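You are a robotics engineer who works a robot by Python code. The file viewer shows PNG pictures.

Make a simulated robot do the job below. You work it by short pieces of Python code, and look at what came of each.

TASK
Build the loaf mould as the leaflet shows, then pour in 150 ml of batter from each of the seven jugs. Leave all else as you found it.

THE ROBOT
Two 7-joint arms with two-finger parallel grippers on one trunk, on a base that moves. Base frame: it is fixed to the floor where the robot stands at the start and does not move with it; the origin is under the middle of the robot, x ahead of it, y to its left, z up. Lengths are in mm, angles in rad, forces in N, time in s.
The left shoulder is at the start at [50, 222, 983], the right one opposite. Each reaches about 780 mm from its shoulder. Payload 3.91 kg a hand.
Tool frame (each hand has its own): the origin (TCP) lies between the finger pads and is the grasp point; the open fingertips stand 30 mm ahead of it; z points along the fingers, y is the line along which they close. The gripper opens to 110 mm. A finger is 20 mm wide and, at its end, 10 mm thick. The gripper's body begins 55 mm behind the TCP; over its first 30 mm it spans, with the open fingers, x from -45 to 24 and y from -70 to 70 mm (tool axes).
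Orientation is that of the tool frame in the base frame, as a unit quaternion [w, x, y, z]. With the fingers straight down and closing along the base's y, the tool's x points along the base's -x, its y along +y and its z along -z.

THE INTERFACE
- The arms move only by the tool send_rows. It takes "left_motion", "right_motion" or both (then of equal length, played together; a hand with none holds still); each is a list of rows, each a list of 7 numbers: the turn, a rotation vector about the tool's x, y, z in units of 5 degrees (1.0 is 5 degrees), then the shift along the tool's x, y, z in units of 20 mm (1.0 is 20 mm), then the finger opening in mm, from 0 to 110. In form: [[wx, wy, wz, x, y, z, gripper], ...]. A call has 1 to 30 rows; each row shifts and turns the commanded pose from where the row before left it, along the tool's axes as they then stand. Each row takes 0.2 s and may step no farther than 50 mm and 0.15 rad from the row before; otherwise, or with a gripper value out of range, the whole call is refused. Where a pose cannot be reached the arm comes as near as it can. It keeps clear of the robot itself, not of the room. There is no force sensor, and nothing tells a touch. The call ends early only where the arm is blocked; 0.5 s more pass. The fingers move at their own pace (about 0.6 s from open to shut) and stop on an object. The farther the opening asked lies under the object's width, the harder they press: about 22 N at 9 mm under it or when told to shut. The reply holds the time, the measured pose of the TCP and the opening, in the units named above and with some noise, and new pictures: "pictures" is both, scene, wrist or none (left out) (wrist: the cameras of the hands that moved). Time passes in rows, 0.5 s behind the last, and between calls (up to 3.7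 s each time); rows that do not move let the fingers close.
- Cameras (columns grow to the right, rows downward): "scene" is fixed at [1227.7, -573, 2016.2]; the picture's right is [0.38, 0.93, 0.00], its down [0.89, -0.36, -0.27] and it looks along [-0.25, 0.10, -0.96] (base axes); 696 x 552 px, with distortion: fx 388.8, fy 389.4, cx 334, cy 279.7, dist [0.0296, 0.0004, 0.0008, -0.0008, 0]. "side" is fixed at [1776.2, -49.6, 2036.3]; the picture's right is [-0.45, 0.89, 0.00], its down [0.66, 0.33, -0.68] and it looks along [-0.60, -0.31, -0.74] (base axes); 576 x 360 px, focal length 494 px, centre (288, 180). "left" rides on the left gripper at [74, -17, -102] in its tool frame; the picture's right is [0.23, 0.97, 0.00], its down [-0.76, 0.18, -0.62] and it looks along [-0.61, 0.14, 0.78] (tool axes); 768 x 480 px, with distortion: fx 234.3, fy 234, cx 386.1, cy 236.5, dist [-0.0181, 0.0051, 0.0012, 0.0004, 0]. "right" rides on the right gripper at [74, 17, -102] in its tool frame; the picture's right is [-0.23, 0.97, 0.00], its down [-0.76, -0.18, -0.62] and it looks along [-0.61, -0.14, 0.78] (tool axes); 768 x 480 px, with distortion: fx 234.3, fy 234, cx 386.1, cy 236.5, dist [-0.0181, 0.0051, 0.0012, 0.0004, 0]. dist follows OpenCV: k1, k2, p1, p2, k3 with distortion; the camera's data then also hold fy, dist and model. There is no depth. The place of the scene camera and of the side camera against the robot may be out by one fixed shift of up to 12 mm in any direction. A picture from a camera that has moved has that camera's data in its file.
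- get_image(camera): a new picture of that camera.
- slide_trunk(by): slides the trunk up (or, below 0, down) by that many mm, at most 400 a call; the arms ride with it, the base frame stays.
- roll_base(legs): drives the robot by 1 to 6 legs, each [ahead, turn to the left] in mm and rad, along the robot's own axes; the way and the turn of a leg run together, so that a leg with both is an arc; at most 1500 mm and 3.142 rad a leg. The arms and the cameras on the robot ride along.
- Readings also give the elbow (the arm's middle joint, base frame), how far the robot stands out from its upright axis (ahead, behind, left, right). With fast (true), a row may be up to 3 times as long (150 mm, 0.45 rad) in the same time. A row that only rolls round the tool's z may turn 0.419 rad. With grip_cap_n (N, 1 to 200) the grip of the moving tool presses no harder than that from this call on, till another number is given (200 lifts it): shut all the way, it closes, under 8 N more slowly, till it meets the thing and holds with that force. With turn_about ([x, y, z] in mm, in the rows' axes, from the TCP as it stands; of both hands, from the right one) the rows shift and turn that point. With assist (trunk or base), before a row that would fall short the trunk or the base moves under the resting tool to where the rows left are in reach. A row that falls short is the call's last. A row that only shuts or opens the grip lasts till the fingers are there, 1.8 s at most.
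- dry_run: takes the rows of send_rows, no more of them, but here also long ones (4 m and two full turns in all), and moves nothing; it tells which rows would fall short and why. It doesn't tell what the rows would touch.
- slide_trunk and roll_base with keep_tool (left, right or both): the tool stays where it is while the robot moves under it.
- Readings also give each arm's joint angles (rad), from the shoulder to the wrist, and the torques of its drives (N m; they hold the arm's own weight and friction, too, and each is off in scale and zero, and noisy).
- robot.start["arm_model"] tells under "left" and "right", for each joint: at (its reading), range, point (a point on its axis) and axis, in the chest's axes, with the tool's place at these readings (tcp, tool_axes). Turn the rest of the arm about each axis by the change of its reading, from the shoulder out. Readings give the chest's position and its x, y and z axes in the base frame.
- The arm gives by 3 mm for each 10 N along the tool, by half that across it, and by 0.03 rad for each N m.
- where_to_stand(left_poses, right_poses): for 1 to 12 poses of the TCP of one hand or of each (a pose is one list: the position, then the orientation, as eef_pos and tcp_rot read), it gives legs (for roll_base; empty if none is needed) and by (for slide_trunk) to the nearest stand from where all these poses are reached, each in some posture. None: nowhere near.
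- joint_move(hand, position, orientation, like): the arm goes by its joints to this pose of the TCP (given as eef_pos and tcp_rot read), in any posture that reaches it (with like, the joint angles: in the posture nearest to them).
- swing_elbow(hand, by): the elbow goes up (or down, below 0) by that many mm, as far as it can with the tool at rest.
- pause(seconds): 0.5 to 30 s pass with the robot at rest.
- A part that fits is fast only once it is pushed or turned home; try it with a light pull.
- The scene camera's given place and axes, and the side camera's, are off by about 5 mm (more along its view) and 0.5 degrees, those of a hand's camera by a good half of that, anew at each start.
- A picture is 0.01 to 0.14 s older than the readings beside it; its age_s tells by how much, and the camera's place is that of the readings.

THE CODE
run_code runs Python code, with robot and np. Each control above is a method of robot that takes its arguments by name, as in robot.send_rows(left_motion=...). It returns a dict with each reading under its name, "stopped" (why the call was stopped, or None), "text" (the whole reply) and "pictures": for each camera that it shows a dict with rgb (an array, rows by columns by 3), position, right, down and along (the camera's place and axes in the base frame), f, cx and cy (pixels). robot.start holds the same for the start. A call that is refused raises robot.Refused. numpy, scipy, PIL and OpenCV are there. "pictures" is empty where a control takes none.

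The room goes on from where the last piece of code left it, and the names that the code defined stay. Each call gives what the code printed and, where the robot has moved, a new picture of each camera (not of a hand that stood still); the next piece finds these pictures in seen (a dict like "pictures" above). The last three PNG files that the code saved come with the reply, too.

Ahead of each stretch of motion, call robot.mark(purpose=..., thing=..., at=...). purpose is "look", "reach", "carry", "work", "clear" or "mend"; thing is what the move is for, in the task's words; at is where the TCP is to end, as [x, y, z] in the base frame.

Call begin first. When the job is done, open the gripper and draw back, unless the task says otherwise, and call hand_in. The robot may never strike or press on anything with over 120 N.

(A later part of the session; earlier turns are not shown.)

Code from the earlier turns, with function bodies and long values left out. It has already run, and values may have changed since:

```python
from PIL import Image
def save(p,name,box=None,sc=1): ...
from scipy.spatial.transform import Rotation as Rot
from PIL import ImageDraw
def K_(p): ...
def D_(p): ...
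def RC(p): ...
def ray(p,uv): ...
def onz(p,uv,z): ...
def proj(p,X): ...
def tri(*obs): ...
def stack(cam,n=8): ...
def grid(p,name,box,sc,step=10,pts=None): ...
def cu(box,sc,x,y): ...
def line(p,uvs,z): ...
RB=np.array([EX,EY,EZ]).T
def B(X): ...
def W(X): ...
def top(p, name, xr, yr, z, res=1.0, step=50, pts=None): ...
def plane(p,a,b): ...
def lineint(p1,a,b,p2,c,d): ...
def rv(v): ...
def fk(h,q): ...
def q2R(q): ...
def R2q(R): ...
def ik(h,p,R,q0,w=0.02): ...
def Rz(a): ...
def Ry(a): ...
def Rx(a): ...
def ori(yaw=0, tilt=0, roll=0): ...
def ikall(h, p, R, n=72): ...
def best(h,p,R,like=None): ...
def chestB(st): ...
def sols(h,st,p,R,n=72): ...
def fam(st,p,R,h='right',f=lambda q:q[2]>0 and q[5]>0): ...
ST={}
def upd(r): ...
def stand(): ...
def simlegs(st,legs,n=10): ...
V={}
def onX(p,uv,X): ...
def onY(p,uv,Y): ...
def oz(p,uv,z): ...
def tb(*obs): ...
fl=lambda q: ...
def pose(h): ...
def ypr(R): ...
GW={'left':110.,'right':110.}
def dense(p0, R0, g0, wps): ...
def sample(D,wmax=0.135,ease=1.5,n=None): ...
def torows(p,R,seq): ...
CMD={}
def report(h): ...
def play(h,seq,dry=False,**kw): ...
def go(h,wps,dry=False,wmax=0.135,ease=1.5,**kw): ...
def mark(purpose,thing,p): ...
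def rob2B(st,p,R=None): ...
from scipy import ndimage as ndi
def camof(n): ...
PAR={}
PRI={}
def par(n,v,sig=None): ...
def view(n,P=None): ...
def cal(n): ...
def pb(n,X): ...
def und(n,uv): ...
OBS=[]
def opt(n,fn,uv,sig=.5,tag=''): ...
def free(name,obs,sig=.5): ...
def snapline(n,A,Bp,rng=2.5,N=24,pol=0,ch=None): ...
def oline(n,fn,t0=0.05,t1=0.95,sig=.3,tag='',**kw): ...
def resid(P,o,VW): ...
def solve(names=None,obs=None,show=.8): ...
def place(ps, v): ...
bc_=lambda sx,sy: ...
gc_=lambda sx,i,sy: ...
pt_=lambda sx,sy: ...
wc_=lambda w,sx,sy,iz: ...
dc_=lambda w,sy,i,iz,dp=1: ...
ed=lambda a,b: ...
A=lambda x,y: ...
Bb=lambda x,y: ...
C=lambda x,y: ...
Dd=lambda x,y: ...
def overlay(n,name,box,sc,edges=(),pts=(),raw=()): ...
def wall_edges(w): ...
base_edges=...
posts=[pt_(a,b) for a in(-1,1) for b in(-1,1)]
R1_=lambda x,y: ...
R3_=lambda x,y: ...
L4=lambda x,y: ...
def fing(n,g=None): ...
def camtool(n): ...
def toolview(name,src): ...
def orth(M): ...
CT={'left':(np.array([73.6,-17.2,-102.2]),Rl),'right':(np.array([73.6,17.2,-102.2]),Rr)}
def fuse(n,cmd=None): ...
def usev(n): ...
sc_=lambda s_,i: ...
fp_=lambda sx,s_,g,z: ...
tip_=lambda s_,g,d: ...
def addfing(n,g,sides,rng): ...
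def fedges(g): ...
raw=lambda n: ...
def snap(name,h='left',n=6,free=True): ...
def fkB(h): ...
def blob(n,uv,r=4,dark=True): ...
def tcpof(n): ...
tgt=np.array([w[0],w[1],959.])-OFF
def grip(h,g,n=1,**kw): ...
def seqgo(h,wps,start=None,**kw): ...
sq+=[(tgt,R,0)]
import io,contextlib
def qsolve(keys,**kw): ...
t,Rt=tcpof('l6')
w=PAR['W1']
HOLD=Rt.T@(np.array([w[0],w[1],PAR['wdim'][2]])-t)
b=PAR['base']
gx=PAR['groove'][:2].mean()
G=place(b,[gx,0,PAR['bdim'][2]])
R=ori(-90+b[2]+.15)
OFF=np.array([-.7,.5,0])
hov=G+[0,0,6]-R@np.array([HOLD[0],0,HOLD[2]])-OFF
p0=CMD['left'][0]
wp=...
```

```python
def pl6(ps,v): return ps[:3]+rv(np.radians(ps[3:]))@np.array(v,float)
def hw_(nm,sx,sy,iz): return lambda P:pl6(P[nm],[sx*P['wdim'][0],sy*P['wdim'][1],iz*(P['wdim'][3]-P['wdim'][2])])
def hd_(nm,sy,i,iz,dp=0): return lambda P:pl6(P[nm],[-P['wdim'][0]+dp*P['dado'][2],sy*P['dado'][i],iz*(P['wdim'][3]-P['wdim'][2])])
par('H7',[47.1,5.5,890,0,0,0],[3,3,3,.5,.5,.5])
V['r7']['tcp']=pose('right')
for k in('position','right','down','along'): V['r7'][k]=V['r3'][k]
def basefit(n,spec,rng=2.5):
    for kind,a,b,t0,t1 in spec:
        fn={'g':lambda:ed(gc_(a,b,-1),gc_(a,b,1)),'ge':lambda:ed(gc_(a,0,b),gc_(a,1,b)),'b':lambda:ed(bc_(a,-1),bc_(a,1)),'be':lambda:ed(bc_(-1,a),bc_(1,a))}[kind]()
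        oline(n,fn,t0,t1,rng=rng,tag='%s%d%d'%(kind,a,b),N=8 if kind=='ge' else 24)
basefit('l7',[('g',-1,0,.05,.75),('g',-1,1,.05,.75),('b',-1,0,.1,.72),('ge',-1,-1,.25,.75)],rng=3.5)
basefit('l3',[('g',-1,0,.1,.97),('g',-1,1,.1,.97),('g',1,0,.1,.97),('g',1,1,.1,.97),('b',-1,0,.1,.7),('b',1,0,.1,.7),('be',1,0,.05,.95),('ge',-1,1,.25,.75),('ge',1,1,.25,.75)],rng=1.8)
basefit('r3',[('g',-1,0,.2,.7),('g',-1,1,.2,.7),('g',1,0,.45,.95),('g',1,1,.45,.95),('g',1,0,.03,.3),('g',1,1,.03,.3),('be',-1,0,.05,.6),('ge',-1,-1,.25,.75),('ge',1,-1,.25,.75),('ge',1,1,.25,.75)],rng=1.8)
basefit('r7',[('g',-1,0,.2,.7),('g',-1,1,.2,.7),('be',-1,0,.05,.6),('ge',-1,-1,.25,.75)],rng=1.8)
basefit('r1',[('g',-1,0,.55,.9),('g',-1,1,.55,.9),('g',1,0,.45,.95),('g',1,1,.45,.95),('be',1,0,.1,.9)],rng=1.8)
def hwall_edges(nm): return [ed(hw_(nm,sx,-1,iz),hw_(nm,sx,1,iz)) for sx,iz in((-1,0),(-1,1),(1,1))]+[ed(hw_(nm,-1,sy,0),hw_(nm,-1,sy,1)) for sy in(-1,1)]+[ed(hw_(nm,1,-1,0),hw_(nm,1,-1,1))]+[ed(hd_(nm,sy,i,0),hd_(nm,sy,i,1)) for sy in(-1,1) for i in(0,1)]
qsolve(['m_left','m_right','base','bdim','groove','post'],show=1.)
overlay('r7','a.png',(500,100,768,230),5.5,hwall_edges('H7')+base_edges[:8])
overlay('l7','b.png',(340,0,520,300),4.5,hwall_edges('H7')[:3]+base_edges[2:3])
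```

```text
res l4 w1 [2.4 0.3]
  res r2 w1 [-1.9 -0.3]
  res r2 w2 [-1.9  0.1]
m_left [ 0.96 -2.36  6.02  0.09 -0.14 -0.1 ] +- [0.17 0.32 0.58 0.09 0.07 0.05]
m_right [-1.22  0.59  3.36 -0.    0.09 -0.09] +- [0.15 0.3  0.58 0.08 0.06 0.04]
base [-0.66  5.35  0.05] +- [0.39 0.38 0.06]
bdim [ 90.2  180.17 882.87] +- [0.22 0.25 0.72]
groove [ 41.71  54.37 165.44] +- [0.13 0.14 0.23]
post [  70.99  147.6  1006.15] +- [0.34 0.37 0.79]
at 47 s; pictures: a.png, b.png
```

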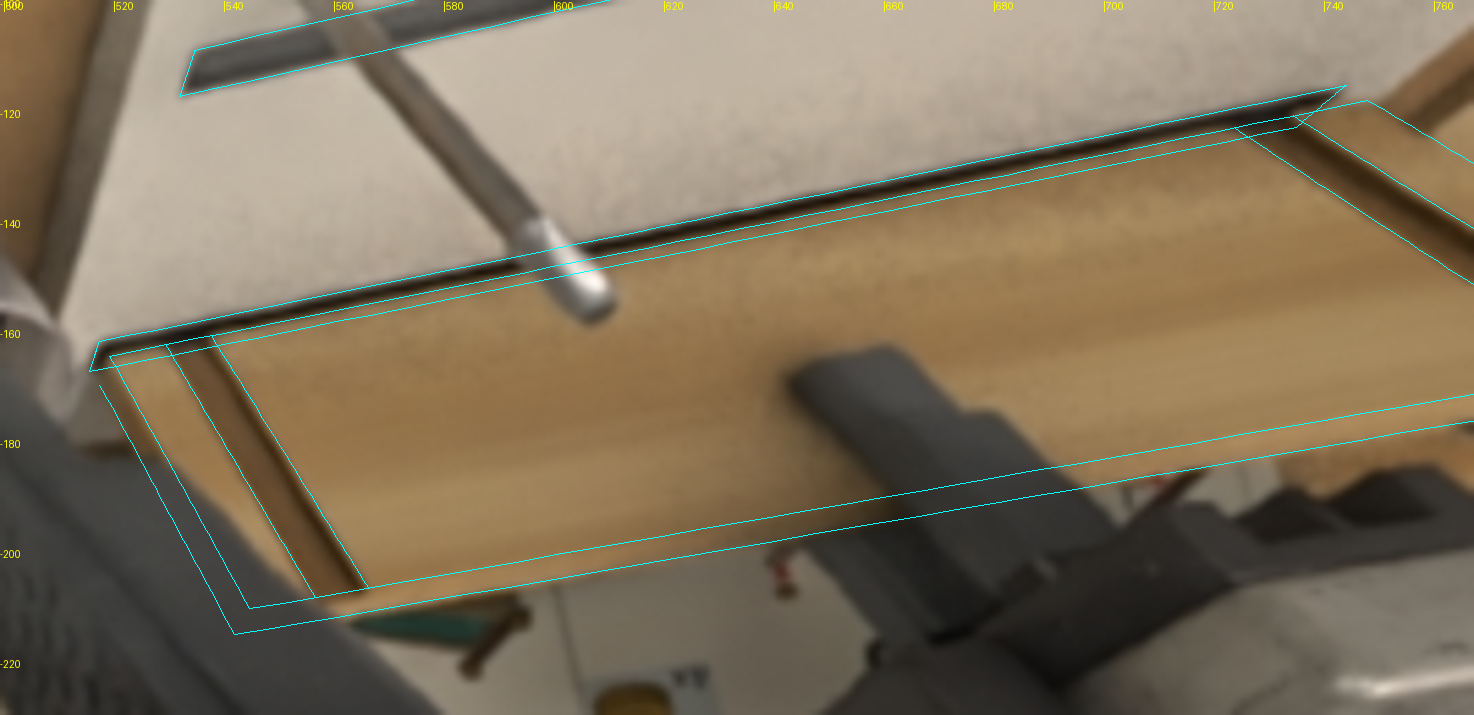

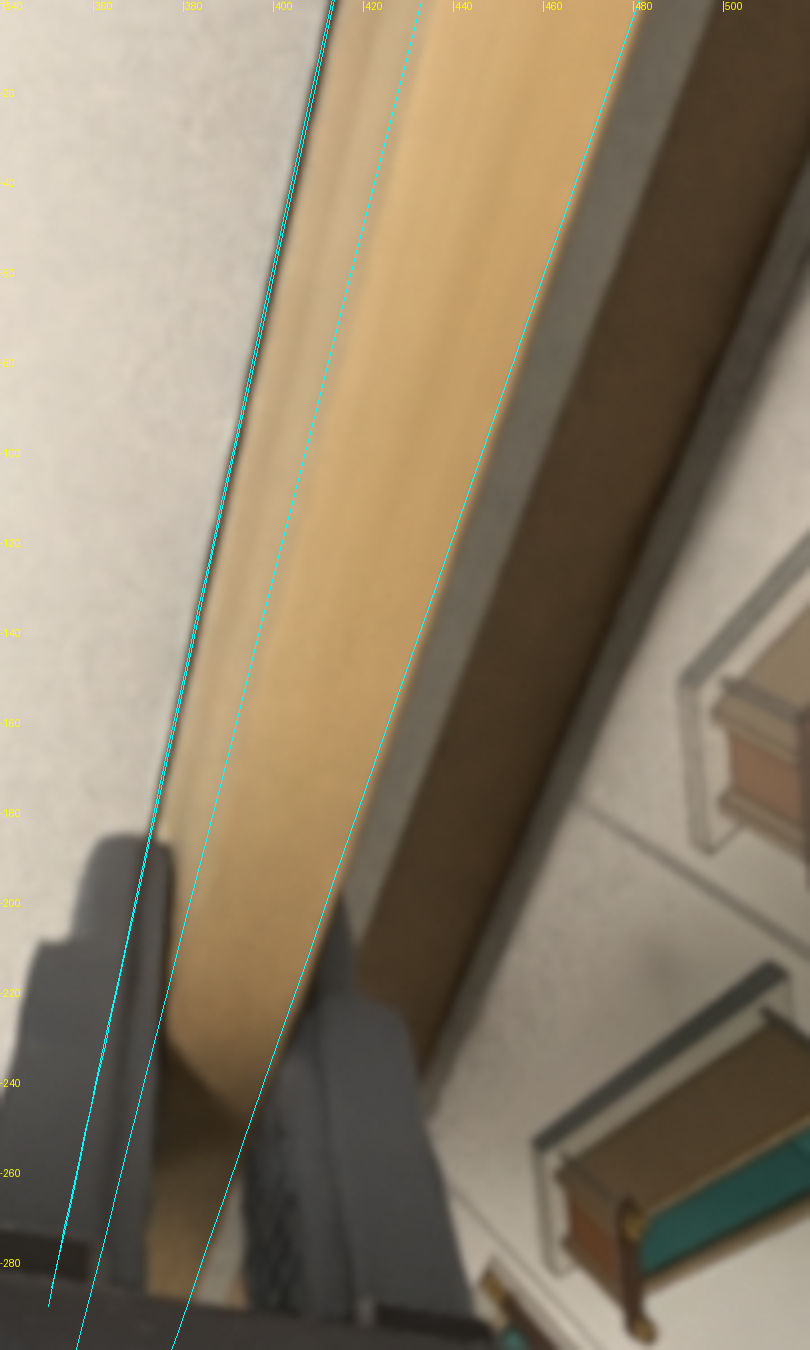

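```python
H='H7'
oline('r7',ed(hw_(H,-1,-1,0),hw_(H,-1,1,0)),.12,.3,rng=1.2,tag='hb');oline('r7',ed(hw_(H,-1,-1,0),hw_(H,-1,1,0)),.45,.88,rng=1.2,tag='hb')
oline('r7',ed(hd_(H,-1,0,0),hd_(H,-1,0,1)),.1,.9,rng=1.5,tag='hd');oline('r7',ed(hd_(H,-1,1,0),hd_(H,-1,1,1)),.1,.9,rng=1.5,tag='hd')
oline('r7',ed(hd_(H,1,1,0),hd_(H,1,1,1)),.08,.4,rng=1.5,tag='hd');oline('r7',ed(hd_(H,1,0,0),hd_(H,1,0,1)),.08,.5,rng=1.5,tag='hd')
oline('r7',ed(hw_(H,1,-1,1),hw_(H,1,1,1)),.2,.3,rng=1.5,tag='ht',N=10)
oline('l7',ed(hw_(H,1,-1,1),hw_(H,1,1,1)),.58,.72,rng=2,tag='ht');oline('l7',ed(hw_(H,-1,-1,1),hw_(H,-1,1,1)),.58,.72,rng=2,tag='htf',sig=.6)
def valley(n,fa,fb,t0,t1,tag='valley',sig=.25):
    fn=lambda P:tuple((x+y)/2 for x,y in zip(fa(P),fb(P)))
    A,Bp=fn(PAR);X=A+(Bp-A)*np.linspace(t0,t1,24)[:,None];uv=pb(n,X);d=uv[-1]-uv[0];d/=np.linalg.norm(d);nr=np.array([-d[1],d[0]]);img=V[n]['rgb'][...,0].astype(float);s=np.arange(-3,3.01,.1);out=[];dep=[]
    for u in uv:
        if not 3<u[1]<470: continue
        pr=np.mean([ndi.map_coordinates(img,[(u+a*d+s[:,None]*nr)[:,1],(u+a*d+s[:,None]*nr)[:,0]],order=3,mode='nearest') for a in(-1,0,1)],0);i=np.argmin(pr);out.append(u+s[i]*nr);dep.append(int(pr[i]))
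    print('valley depth',dep);pts=np.array(out);OBS.append(dict(n=n,k='l',fn=fn,x=und(n,pts),uv=pts,sig=sig*np.sqrt(len(pts)/2),tag=tag))
valley('l7',ed(hw_(H,-1,-1,0),hw_(H,-1,1,0)),ed(gc_(1,0,-1),gc_(1,0,1)),.47,.76)
qsolve(['base','bdim','groove','H7','dado','wdim'],show=.6)
print('tcp',tcpof('l7')[0],ypr(tcpof('l7')[1]),'groove centre',place(PAR['base'],[PAR['groove'][:2].mean(),0,PAR['bdim'][2]]))
```

```text
valley depth [107, 104, 108, 113, 108, 103, 96, 103, 102, 97, 91, 100, 98, 92, 96, 106, 91, 91, 97, 85, 90, 87, 87, 93]
  res l3 w1b [-1.2 -0.9]
  res l4 w1 [2.4 0.3]
  res l4 w2 [ 0.9 -0.2]
  res l4 w2f [ 0.7 -0.9]
  res r2 w1 [-2.  -0.2]
  res r2 w2 [-1.9  0.2]
  res r1 r1 [-0.5 -0.8]
  res r3 r3 [ 0.2 -1.3]
  res l5 w1 topf (np.float64(-0.09), np.float64(0.8))
  res r3 ge11 (np.float64(0.1), np.float64(0.61))
  res l7 htf (np.float64(-0.28), np.float64(1.25))
base [-0.67  5.35  0.05] +- [0.39 0.36 0.06]
bdim [ 90.17 180.14 883.05] +- [0.21 0.25 0.69]
groove [ 41.71  54.36 165.41] +- [0.13 0.14 0.23]
wdim [  6.11 164.99 868.65 969.95] +- [0.07 0.39 1.07 0.95]
dado [135.13 148.34   3.93] +- [0.31 0.34 0.3 ]
H7 [ 47.36   4.95 889.17  -0.15   0.02   0.06] +- [0.59 0.76 0.96 0.21 0.2  0.15]
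tcp [ 47.78   4.84 979.42] [-89.93  -0.17  -0.08] groove centre [ 47.36   5.4  883.05]
at 47 s; pictures: none, as the robot has not moved
```

```python
for d in(6,8,10,12,14): print(d,pb('l7',place(PAR['base'],[-PAR['groove'][1],70,PAR['bdim'][2]-d])))
y=int(pb('l7',place(PAR['base'],[-PAR['groove'][1],70,PAR['bdim'][2]-10]))[0,1]);print(y,V['l7']['rgb'][y,244:272,0])
p0,R0=CMD['left'];R=Rx(.12)@R0
mark('work','side wall of the loaf mould',p0-[0,0,16])
r=go('left',[(p0+[0,.25,-3],R,None,3,0),(p0+[0,.25,-10.5],R,None,2.5)],ease=1)
p=snap('l8',free=False);V['r8']=stack('right',6)
for k in('position','right','down','along'): V['r8'][k]=V['r3'][k]
PAR['H8']=PAR['H7']+[0,.4,-10.5,.12,0,0]
overlay('r8','a.png',(500,100,768,230),5.5,hwall_edges('H8')[1:])
```

```text
6 [[251.59  16.31]]
8 [[253.04  16.69]]
10 [[254.46  17.06]]
12 [[255.86  17.42]]
14 [[257.22  17.78]]
17 [220 212 182 120  61  43  42  41  40  40  42  44  45  52  79 113 130 134 132 129 130 132 132 132 148 187 220 231]
left pos [ 47.3   5.  968.2] ypr [-90.04  -0.13  -0.09] grip 11.7 q [1.52, 0.35, -1.65, 1.53, 1.52, -1.47, -0.12] trq [19.75, -0.49, 8.1, 0.83, -0.07, 0.05, -0.1]
   err [-0.48 -0.56 -0.29] roterr [-0.25  0.09 -0.23] chest [-409.8   80.5 1203.6]
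l8 read-cmd [-0.48 -0.56 -0.29] cam-cmd [-0.7   0.65  1.01] rot [-0.28  0.1  -0.23]
at 48 s; pictures: scene, left, side, a.png
```

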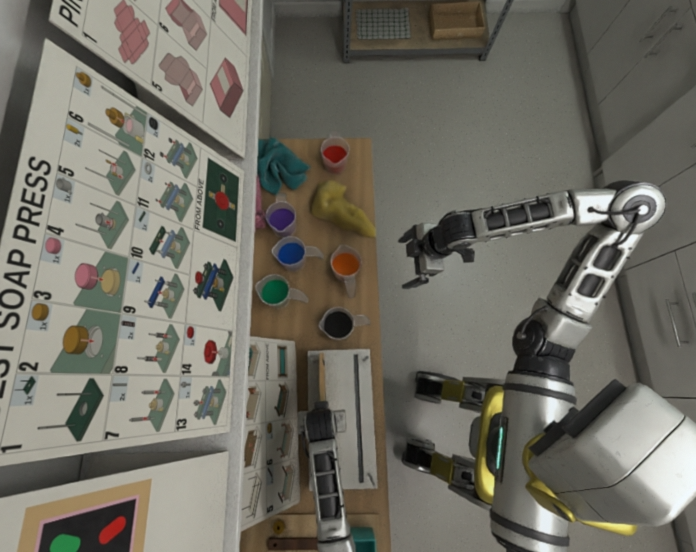

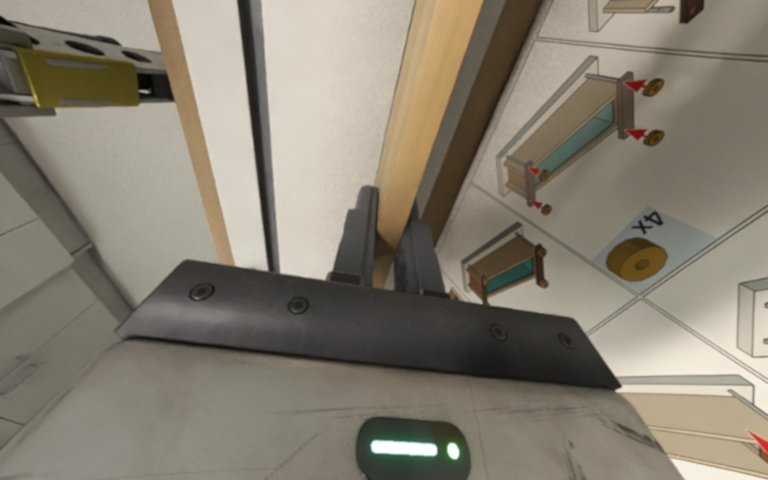

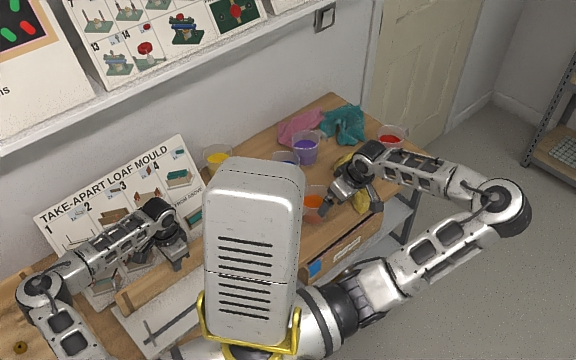

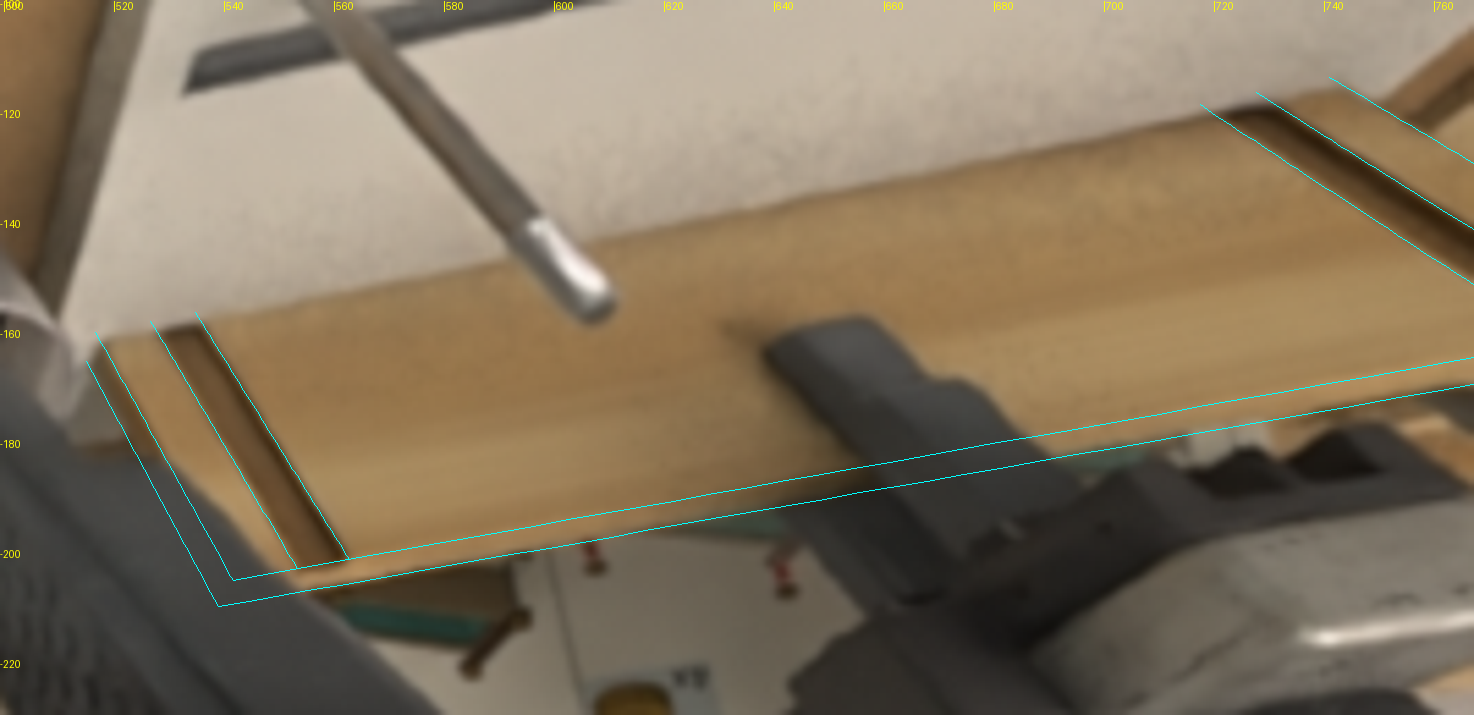

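```python
def jac(h,q):
    p,R,_=fk(h,q);J=np.zeros((6,7))
    for i in range(7):
        d=np.array(q,float);d[i]+=1e-4;p1,R1,_=fk(h,d);J[:3,i]=(p1-p)/1e-4/1000;J[3:,i]=Rot.from_matrix(R1@R.T).as_rotvec()/1e-4
    return J
T0={}
def tare(h='left'): T0[h]=np.array(ST[h+'_joint torques'])
def force(h='left'):
    J=jac(h,np.array(ST[h+'_joint angles']));Rc=RB.T@orth(np.array(ST['chest axes']).T);wt=1/np.array([.4,.4,.3,.3,.1,.1,.07])
    F=np.linalg.lstsq(J.T*wt[:,None],(np.array(ST[h+'_joint torques'])-T0[h])*wt,rcond=None)[0]
    print('   hand pushes with N',(Rc@F[:3]).round(1),'Nm',(Rc@F[3:]).round(2));return Rc@F[:3],Rc@F[3:]
tare();p0,R0=CMD['left']
r=go('left',[(p0+[0,0,-14],R0,None,3)],ease=1);force()
```

```text
left pos [ 46.8   5.1 963.6] ypr [-89.93  -0.34   0.06] grip 12.0 q [1.5, 0.35, -1.65, 1.53, 1.51, -1.46, -0.12] trq [9.82, -0.01, 1.26, 0.34, -0.47, 0.28, -0.04]
   err [-1.06 -0.45  9.11] roterr [-0.46 -0.06 -0.12] chest [-411.3   81.8 1203.5]
   hand pushes with N [  0.1   0.2 -24.2] Nm [-0.29 -0.39  0.06]
at 50 s; pictures: scene, left, side
```

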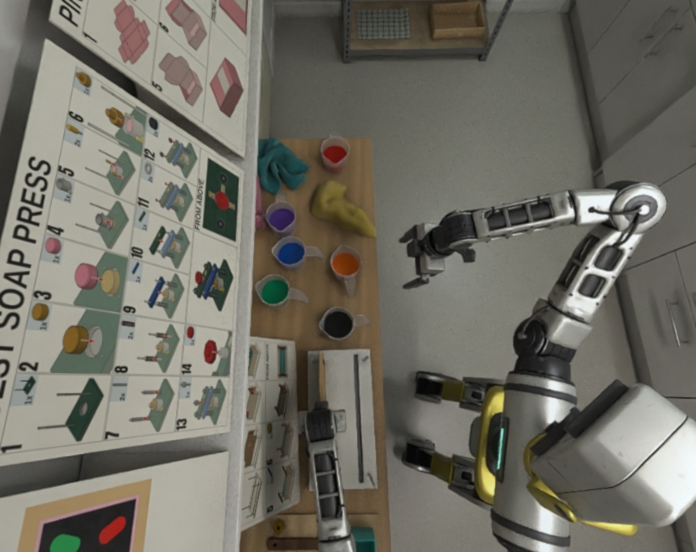

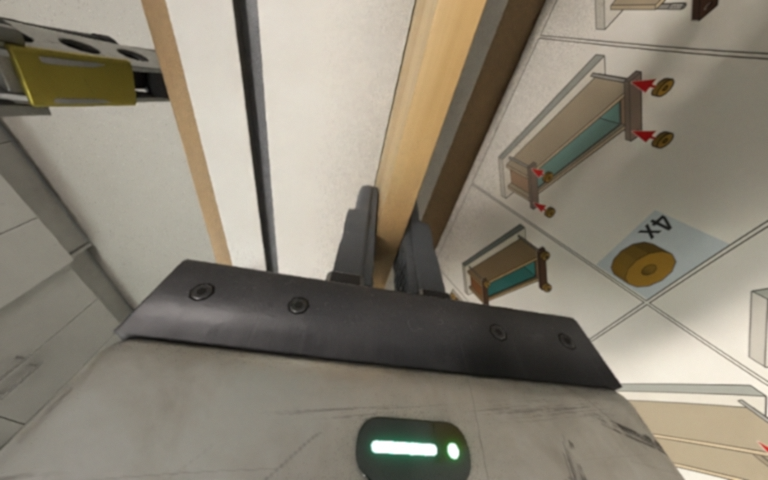

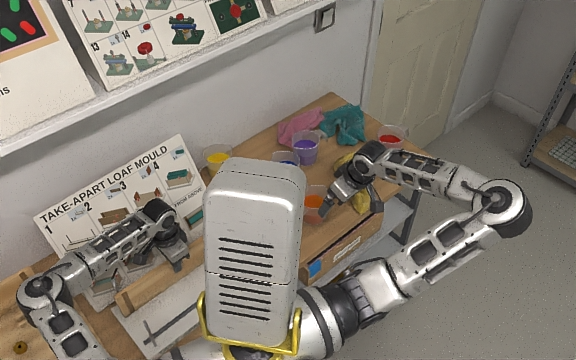

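```python
p0,R0=CMD['left']
r=go('left',[([p0[0],p0[1],966.5],R0,None,4)],ease=1);force()
V['r9']=stack('right',6)
for k in('position','right','down','along'): V['r9'][k]=V['r3'][k]
PAR['H9']=PAR['H7']+[0,.2,-16,.12,0,0]
overlay('r9','a.png',(500,100,768,230),5.5,hwall_edges('H9')[1:])
```

```text
left pos [ 47.3   4.3 966.1] ypr [-89.93   0.11  -0.02] grip 11.7 q [1.51, 0.34, -1.65, 1.53, 1.52, -1.48, -0.12] trq [20.41, -0.45, 7.92, 0.58, 0.1, -0.21, -0.04]
   err [-0.55 -1.22 -0.4 ] roterr [-0.01  0.02 -0.12] chest [-410.3   82.  1203.5]
   hand pushes with N [ 0.8 -0.6  1.1] Nm [0.39 0.33 0.06]
at 51 s; pictures: scene, left, side, a.png
```

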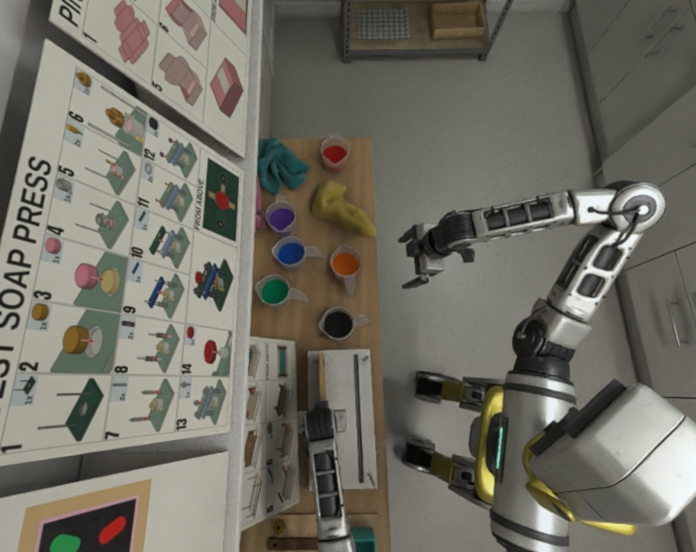

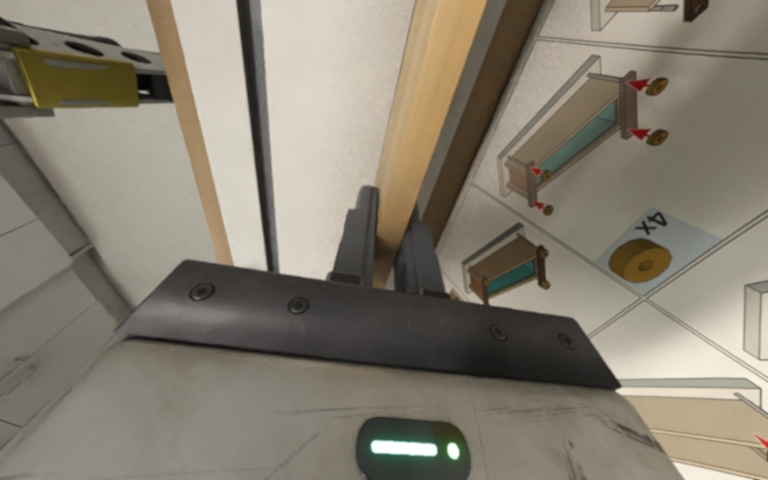

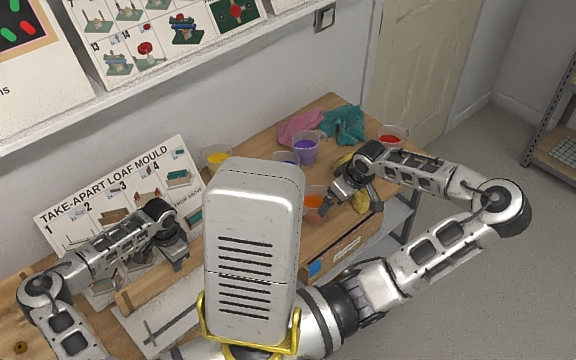

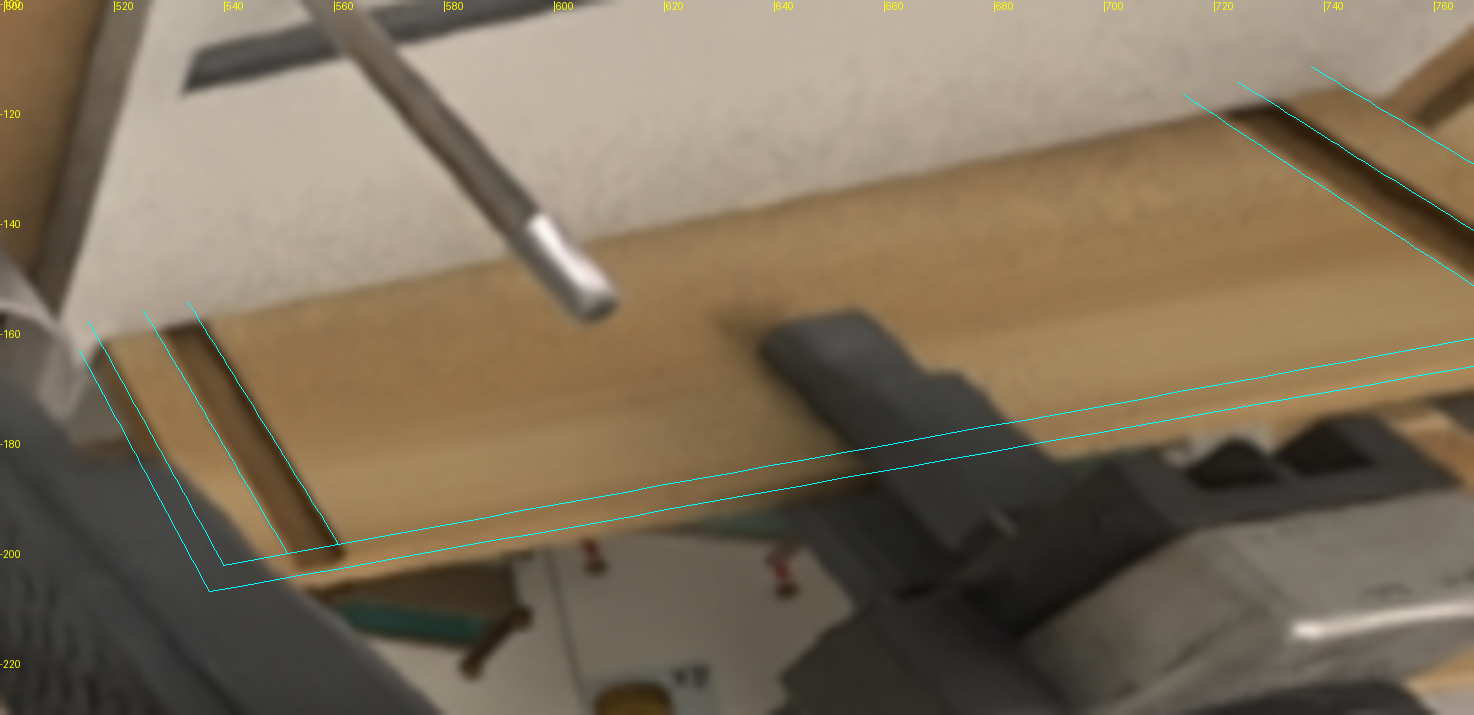

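```python
def prof(n,sx,y0,y1):
    xs=np.arange(38,59,.5)*sx;out=[]
    for y in np.linspace(y0,y1,30):
        uv=pb(n,[place(PAR['base'],[x,y,PAR['bdim'][2]]) for x in xs]);out.append(ndi.map_coordinates(V[n]['rgb'].astype(float).mean(2),[uv[:,1],uv[:,0]],order=3))
    return xs,np.mean(out,0)
import matplotlib;matplotlib.use('Agg');import matplotlib.pyplot as plt
plt.figure(figsize=(11,7))
for n,sx,y0,y1 in(('l7',-1,30,70),('l7',-1,-60,0),('l8',-1,30,70),('l3',-1,100,160),('l3',1,100,160),('r3',-1,-100,-40),('r1',-1,40,110),('r1',1,40,110)):
    xs,pr=prof(n,sx,y0,y1);c=view(n)[0];plt.plot(abs(xs),pr,label='%s %d cam X %.0f z %.0f'%(n,sx,c[0],c[2]))
plt.legend();plt.grid();plt.ylim(20,160);plt.savefig('a.png')
grid(V['l4'],'b.png',(270,0,370,170),8,10)
grid(V['l5'],'c.png',(0,0,230,300),4,20)
```

```text
Traceback (most recent call last):
  File "code30", line 7, in <module>
    import matplotlib;matplotlib.use('Agg');import matplotlib.pyplot as plt
    ^^^^^^^^^^^^^^^^^
ModuleNotFoundError: No module named 'matplotlib'
at 51 s; pictures: none, as the robot has not moved
```

```python
def plot(name,curves,xr,yr,size=(1100,650),xs=1,ys=20):
    im=Image.new('RGB',size,'white');d=ImageDraw.Draw(im);cols=['red','green','blue','orange','purple','black','cyan','magenta','brown','gray']
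    T=lambda x,y:((x-xr[0])/(xr[1]-xr[0])*size[0],size[1]-(y-yr[0])/(yr[1]-yr[0])*size[1])
    for x in np.arange(xr[0],xr[1],xs): d.line([T(x,yr[0]),T(x,yr[1])],fill='#ddd');d.text((T(x,0)[0]+2,size[1]-12),'%g'%x,fill='black')
    for y in np.arange(yr[0],yr[1],ys): d.line([T(xr[0],y),T(xr[1],y)],fill='#ddd');d.text((2,T(0,y)[1]-12),'%g'%y,fill='black')
    for i,(x,y,l) in enumerate(curves): d.line([T(a,b) for a,b in zip(x,y)],fill=cols[i%10],width=2);d.text((size[0]//2-80,10+12*i),l,fill=cols[i%10])
    im.save(name)
cv_=[]
for n,sx,y0,y1 in(('l7',-1,30,70),('l7',-1,-60,0),('l8',-1,30,70),('l3',-1,100,160),('l3',1,100,160),('r3',-1,-100,-40),('r1',-1,40,110),('r1',1,40,110)):
    xs,pr=prof(n,sx,y0,y1);c=view(n)[0];cv_.append((abs(xs),pr,'%s %d cam X %.0f z %.0f'%(n,sx,c[0],c[2])))
plot('a.png',cv_,(38,59),(20,200))
grid(V['l4'],'b.png',(270,0,370,170),8,10)
grid(V['l5'],'c.png',(0,0,230,300),4,20)
```

```text
at 51 s; pictures: a.png, b.png, c.png
```

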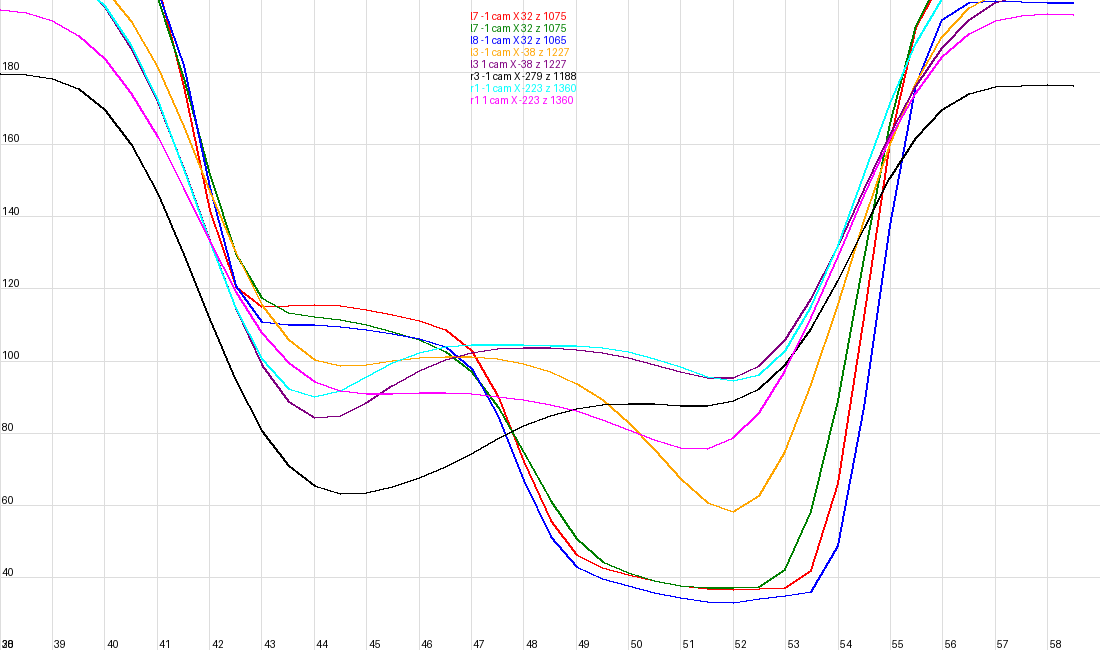

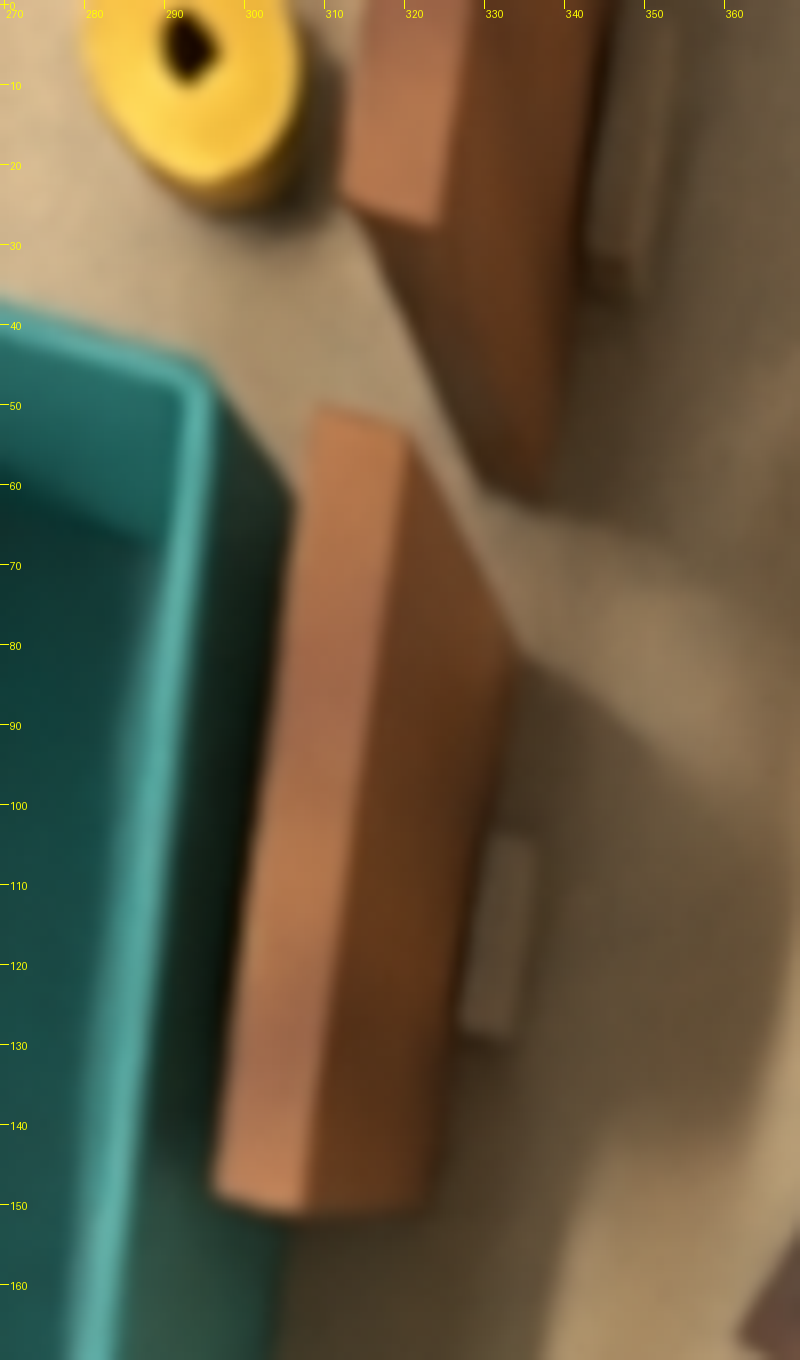

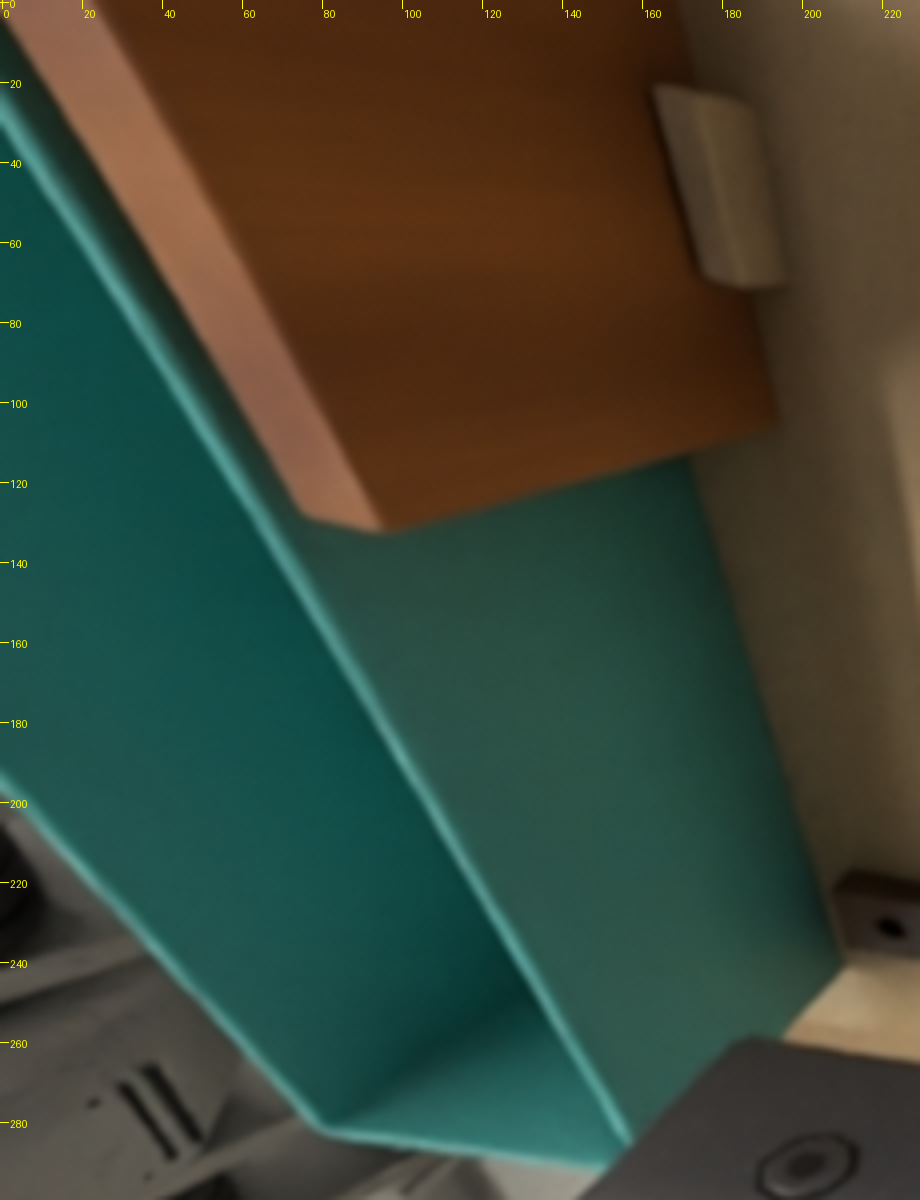

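```python
par('E1',[30,495,88],[10,10,3]);par('E2',[32,600,88],[10,10,3]);par('edim',[6,45,92],[1,3,6])
ec_=lambda w,sx,sy,iz:(lambda P:place([P[w][0],P[w][1],P[w][2]-90],[sx*P['edim'][0],sy*P['edim'][1],P['wdim'][2]+iz*P['edim'][2]]))
L4b=lambda x,y:cu((270,0),8,x,y);L5=lambda x,y:cu((0,0),4,x,y)
for f_,uv in((ec_('E1',-1,1,1),(315,400)),(ec_('E1',1,1,1),(413,430)),(ec_('E1',-1,-1,1),(208,1195)),(ec_('E1',1,-1,1),(302,1217)),(ec_('E1',1,1,0),(527,650)),(ec_('E2',-1,-1,1),(337,203)),(ec_('E2',1,-1,1),(440,230)),(ec_('E2',-1,-1,0),(480,490))): opt('l4',f_,L4b(*uv),.6,'E')
for f_,uv in((ec_('E1',-1,-1,1),(303,518)),(ec_('E1',1,-1,1),(386,534)),(ec_('E1',1,-1,0),(779,424))): opt('l5',f_,L5(*uv),.6,'E')
opt('l6',ec_('E1',1,-1,0),(139,117),.8,'E');opt('r2',ec_('E1',1,-1,1),C(1213,936),1,'E');opt('r2',ec_('E2',1,-1,1),C(1390,1092),1,'E')
qsolve(['E1','E2','edim','wdim','bdim'],show=1.)
p=snap('l9',free=False)
```

```text
code16:60: RuntimeWarning: invalid value encountered in sqrt
  PAR.update(un(r.x));sd=np.sqrt(np.diag(np.linalg.pinv(r.jac.T@r.jac)));VW={n:view(n) for n in vs}
  res l3 w1b [-1.2 -0.9]
  res l4 w1 [2.3 0.3]
  res r2 w1 [-1.8 -0.2]
  res r2 w2 [-1.8  0.1]
  res l7 htf (np.float64(-0.23), np.float64(1.25))
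bdim [ 90.17 180.13 883.01] +- [0.21 0.25 0.69]
wdim [  6.11 165.09 868.16 969.67] +- [0.06 0.38 0.95 0.91]
E1 [ 32.03 495.25  87.85] +- [0.53 0.5  0.34]
E2 [ 34.21 604.41  89.91] +- [1.8  0.81 2.17]
edim [ 5.57 44.83 93.16] +- [0.15 0.29 0.58]
l9 read-cmd [-0.55 -1.22 -0.4 ] cam-cmd [-1.28 -2.37  1.3 ] rot [-0.04  0.05 -0.17]
at 51 s; pictures: none, as the robot has not moved
```

```python
p0,R0=CMD['left']
r=go('left',[([p0[0],p0[1],950.5],R0,None,4)],ease=1);force();a=stack('right',6);snap('l10',free=False)
r=go('left',[([p0[0],p0[1],965.5],R0,None,5)],ease=1);force();b_=stack('right',6);snap('l11',free=False)
def rview(name,p):
    V[name]=p
    for k in('position','right','down','along'): V[name][k]=V['r3'][k]
    usev(name);PAR['v_'+name]=PAR['v_r7'].copy()
rview('r10',a);rview('r11',b_);PAR['v_r8']=PAR['v_r7'].copy();PAR['v_r9']=PAR['v_r7'].copy()
def topz(n,X=53.5):
    pts=snapline(n,np.array([X,-105,977.]),np.array([X,-40,977.]),rng=3);return np.median([onX(cal(n),u,X)[2] for u in pts])
for n in('r8','r9','r10','r11'): print(n,topz(n))
```

```text
left pos [ 46.9   4.7 960.3] ypr [-89.93  -0.19   0.27] grip 11.6 q [1.51, 0.34, -1.67, 1.52, 1.51, -1.45, -0.12] trq [9.52, -0.87, 1.14, 0.0, 0.13, -0.08, -0.14]
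   err [-0.92 -0.83  9.8 ] roterr [-0.3  -0.27 -0.12] chest [-412.2   81.9 1205.3]
   hand pushes with N [  2.8  -4.  -24. ] Nm [ 0.84  0.75 -0.04]
l10 read-cmd [-0.92 -0.83  9.8 ] cam-cmd [-0.19 -1.64 11.07] rot [-0.27 -0.32 -0.12]
left pos [ 47.4   4.8 965.8] ypr [-90.04   0.23  -0.04] grip 11.8 q [1.52, 0.34, -1.66, 1.53, 1.52, -1.46, -0.12] trq [20.4, -0.18, 7.83, 0.25, 0.06, -0.15, -0.07]
   err [-0.41 -0.74  0.3 ] roterr [ 0.11  0.04 -0.23] chest [-410.6   81.6 1203.6]
   hand pushes with N [ 2.1 -0.8  0.7] Nm [0.36 0.53 0.03]
l11 read-cmd [-0.41 -0.74  0.3 ] cam-cmd [-0.42 -1.71  0.42] rot [ 0.06  0.05 -0.26]
r8 979.3313876179143
r9 979.1652100834035
r10 977.537731319265
r11 981.3114388602307
at 54 s; pictures: scene, side
```

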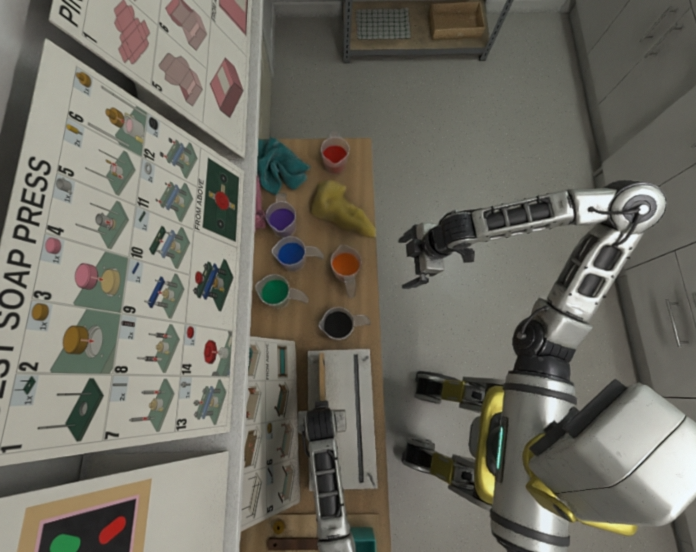

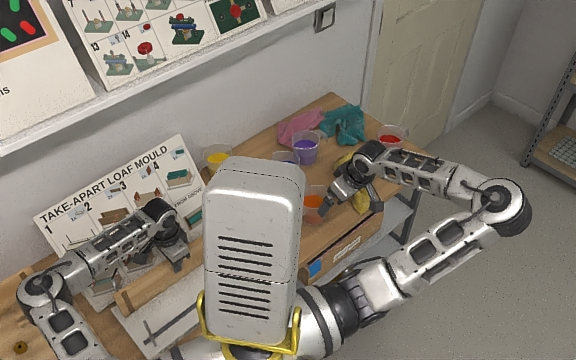

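```python
def wallfit(H,ln,rn,z0):
    par(H,[47.3,5,z0,0,0,0],[3,3,4,.5,.7,.5])
    basefit(ln,[('g',-1,0,.2,.72),('g',-1,1,.2,.72),('b',-1,0,.2,.7)],rng=3.5)
    basefit(rn,[('g',-1,0,.2,.7),('g',-1,1,.2,.7),('be',-1,0,.05,.6),('ge',-1,-1,.25,.75)],rng=1.8)
    oline(rn,ed(gc_(1,0,-1),gc_(1,0,1)),.45,.85,rng=1.5,tag='g10',sig=.5)
    oline(rn,ed(hd_(H,-1,0,0),hd_(H,-1,0,1)),.15,.9,rng=1.5,tag='hd');oline(rn,ed(hd_(H,-1,1,0),hd_(H,-1,1,1)),.15,.9,rng=1.5,tag='hd')
    oline(rn,ed(hd_(H,1,1,0),hd_(H,1,1,1)),.15,.4,rng=1.5,tag='hd');oline(rn,ed(hd_(H,1,0,0),hd_(H,1,0,1)),.15,.5,rng=1.5,tag='hd')
    oline(rn,ed(hw_(H,1,-1,1),hw_(H,1,1,1)),.17,.3,rng=2,tag='ht',N=14)
    oline(ln,ed(hw_(H,1,-1,1),hw_(H,1,1,1)),.58,.72,rng=4,tag='ht')
    oline(ln,ed(gc_(1,0,-1),gc_(1,0,1)),.5,.72,rng=2,tag='g10',sig=.8)
    PRI['v_'+ln]=(np.zeros(6),np.array([1.,1,1,.1,.1,.1]))
    solve([H,'v_'+ln,'v_'+rn],[o for o in OBS if o['n'] in(ln,rn)],show=.7);print('  tcp',tcpof(ln)[0],'v_r',PAR['v_'+rn].round(2))
wallfit('H8','l8','r8',878.7);wallfit('H10','l10','r10',876.5);wallfit('H11','l11','r11',880)
print(PAR['H7'],PAR['v_r7'],topz('r7'))
overlay('r10','a.png',(500,100,768,230),5.5,hwall_edges('H10')[1:],raw=raw('r10'))
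```

```text
H8 [ 47.8    5.73 877.82  -0.15  -0.14   0.1 ] +- [1.17 1.26 1.85 0.45 0.6  0.27]
  tcp [ 47.59   5.66 968.98] v_r [-0.18 -0.83 -1.19 -0.13 -0.07  0.04]
H10 [ 47.67   4.9  875.49  -0.05  -0.03   0.09] +- [0.98 0.84 0.98 0.37 0.5  0.16]
  tcp [ 47.66   4.36 961.4 ] v_r [ 0.13 -0.17 -0.26  0.04  0.05 -0.01]
H11 [ 47.14   6.38 880.23   0.12   0.17   0.05] +- [0.94 0.84 0.98 0.37 0.48 0.16]
  tcp [ 47.27   4.38 965.89] v_r [ 0.02  0.03 -0.02 -0.01 -0.    0.01]
[ 47.45   5.09 888.98  -0.14  -0.03   0.06] [-0.    0.01 -0.05  0.    0.01  0.  ] 973.9363814022338
at 54 s; pictures: a.png
```

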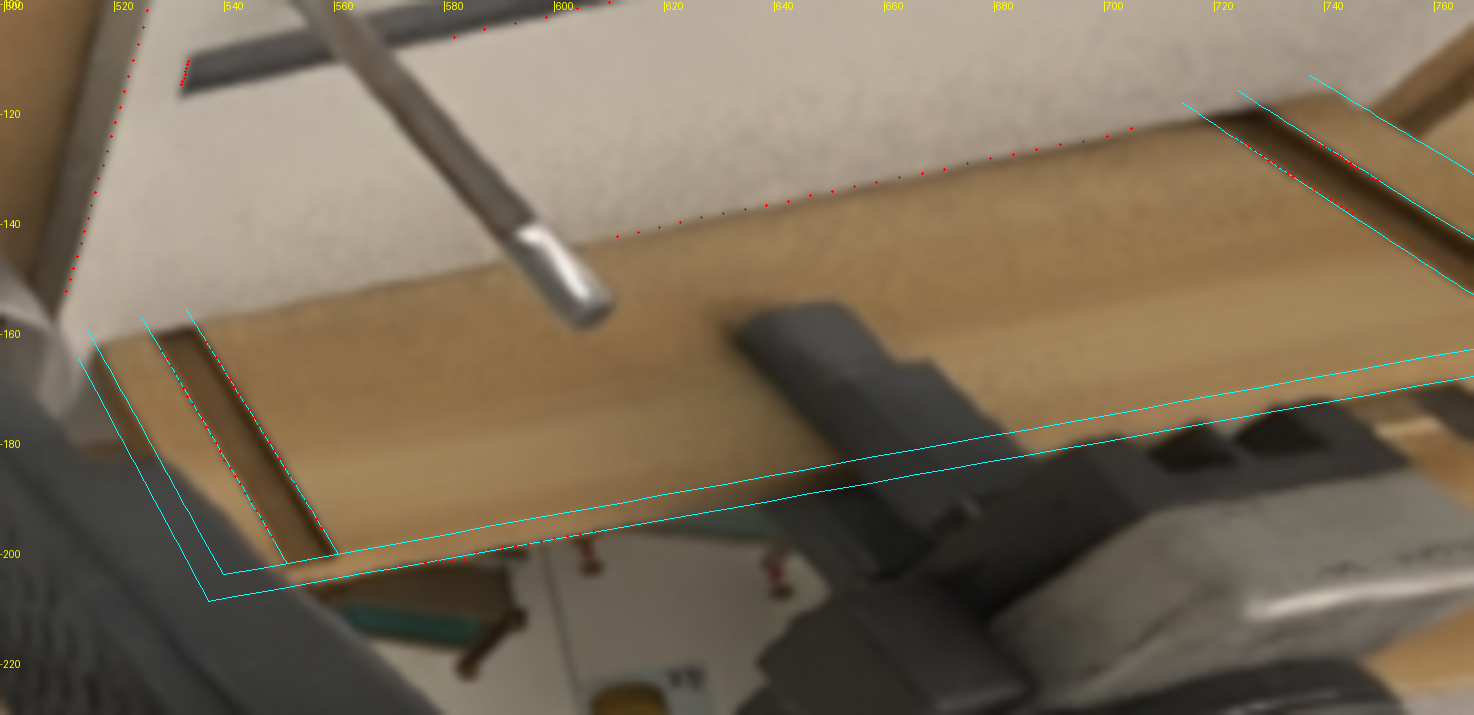

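```python
p0,R0=CMD['left'];a=np.array([p0[0],p0[1]+.5,960.3])
mark('work','side wall of the loaf mould',a)
sq=seqgo('left',[(a,R0,None,3)],ease=1)+[(a,R0,0),(a,R0,30)]
r=play('left',sq)
wp=[(a+[0,0,50],R0,34,22,15),(a+[0,15,105],R0,None,30,40),([125,555,1090],ori(60),38,40,0)]
D=dense(a,R0,30,[(a+[0,0,50],R0,34,22,15),(a+[0,15,105],R0,None,30,40),([85,300,1085],ori(8),38,40,60),([130,555,1090],ori(106),38,40)])
sq=sample(D);play('left',sq,dry=True)
for hd in(-28,-32,-35):
    st=stand();st[2]=hd
    print(hd,[(x and x[2]) for x in(fam(st,[280,448,960],ori(88),'left',fl),fam(st,[280,448,1070],ori(88),'left',fl),fam(st,[-48,5,960],ori(-90),'left',fl),fam(st,[0,147,1060],ori(0),'left',fl),fam(st,[0,147,965],ori(0),'left',fl),fam(st,[-35,400,1060],ori(-90),'left',fl))])
mark('reach','second side wall of the loaf mould',[280,448,960])
r=play('left',sq);snap('l12');rview('r12',stack('right',6))
top(cal('l12'),'a.png',(-120,350),(400,720),880,.4)
```

```text
left pos [ 48.4   5.6 958.8] ypr [-90.04   0.11  -0.02] grip 29.9 q [1.5, 0.34, -1.66, 1.52, 1.51, -1.46, -0.12] trq [19.29, -0.48, 7.22, 0.71, 0.16, -0.11, -0.08]
   err [ 0.57 -0.45 -1.5 ] roterr [-0.01  0.02 -0.23] chest [-410.8   81.7 1203.6]
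31 rows every row is in reach
-28 [np.float64(0.46), np.float64(0.41), np.float64(0.44), np.float64(0.26), np.float64(0.26), np.float64(0.2)]
-32 [np.float64(0.58), np.float64(0.39), np.float64(0.38), np.float64(0.2), np.float64(0.2), np.float64(0.19)]
-35 [np.float64(0.61), np.float64(0.39), np.float64(0.33), np.float64(0.16), np.float64(0.16), np.float64(0.17)]
left pos [ 128.5  555.1 1087.8] ypr [105.99   0.12   0.22] grip 37.9 q [1.78, 1.36, -1.57, 1.11, 1.52, -1.78, 1.86] trq [10.3, -2.55, 6.1, 1.01, -0.11, 0.07, -0.1]
   err [-1.46  0.12 -2.2 ] roterr [-0.18  0.18 -0.01] chest [-410.6   81.3 1203.8]
l12 read-cmd [-1.46  0.12 -2.2 ] cam-cmd [0.31 0.57 0.25] rot [-0.15  0.23  0.01]
at 62 s; pictures: scene, left, side, a.png
```

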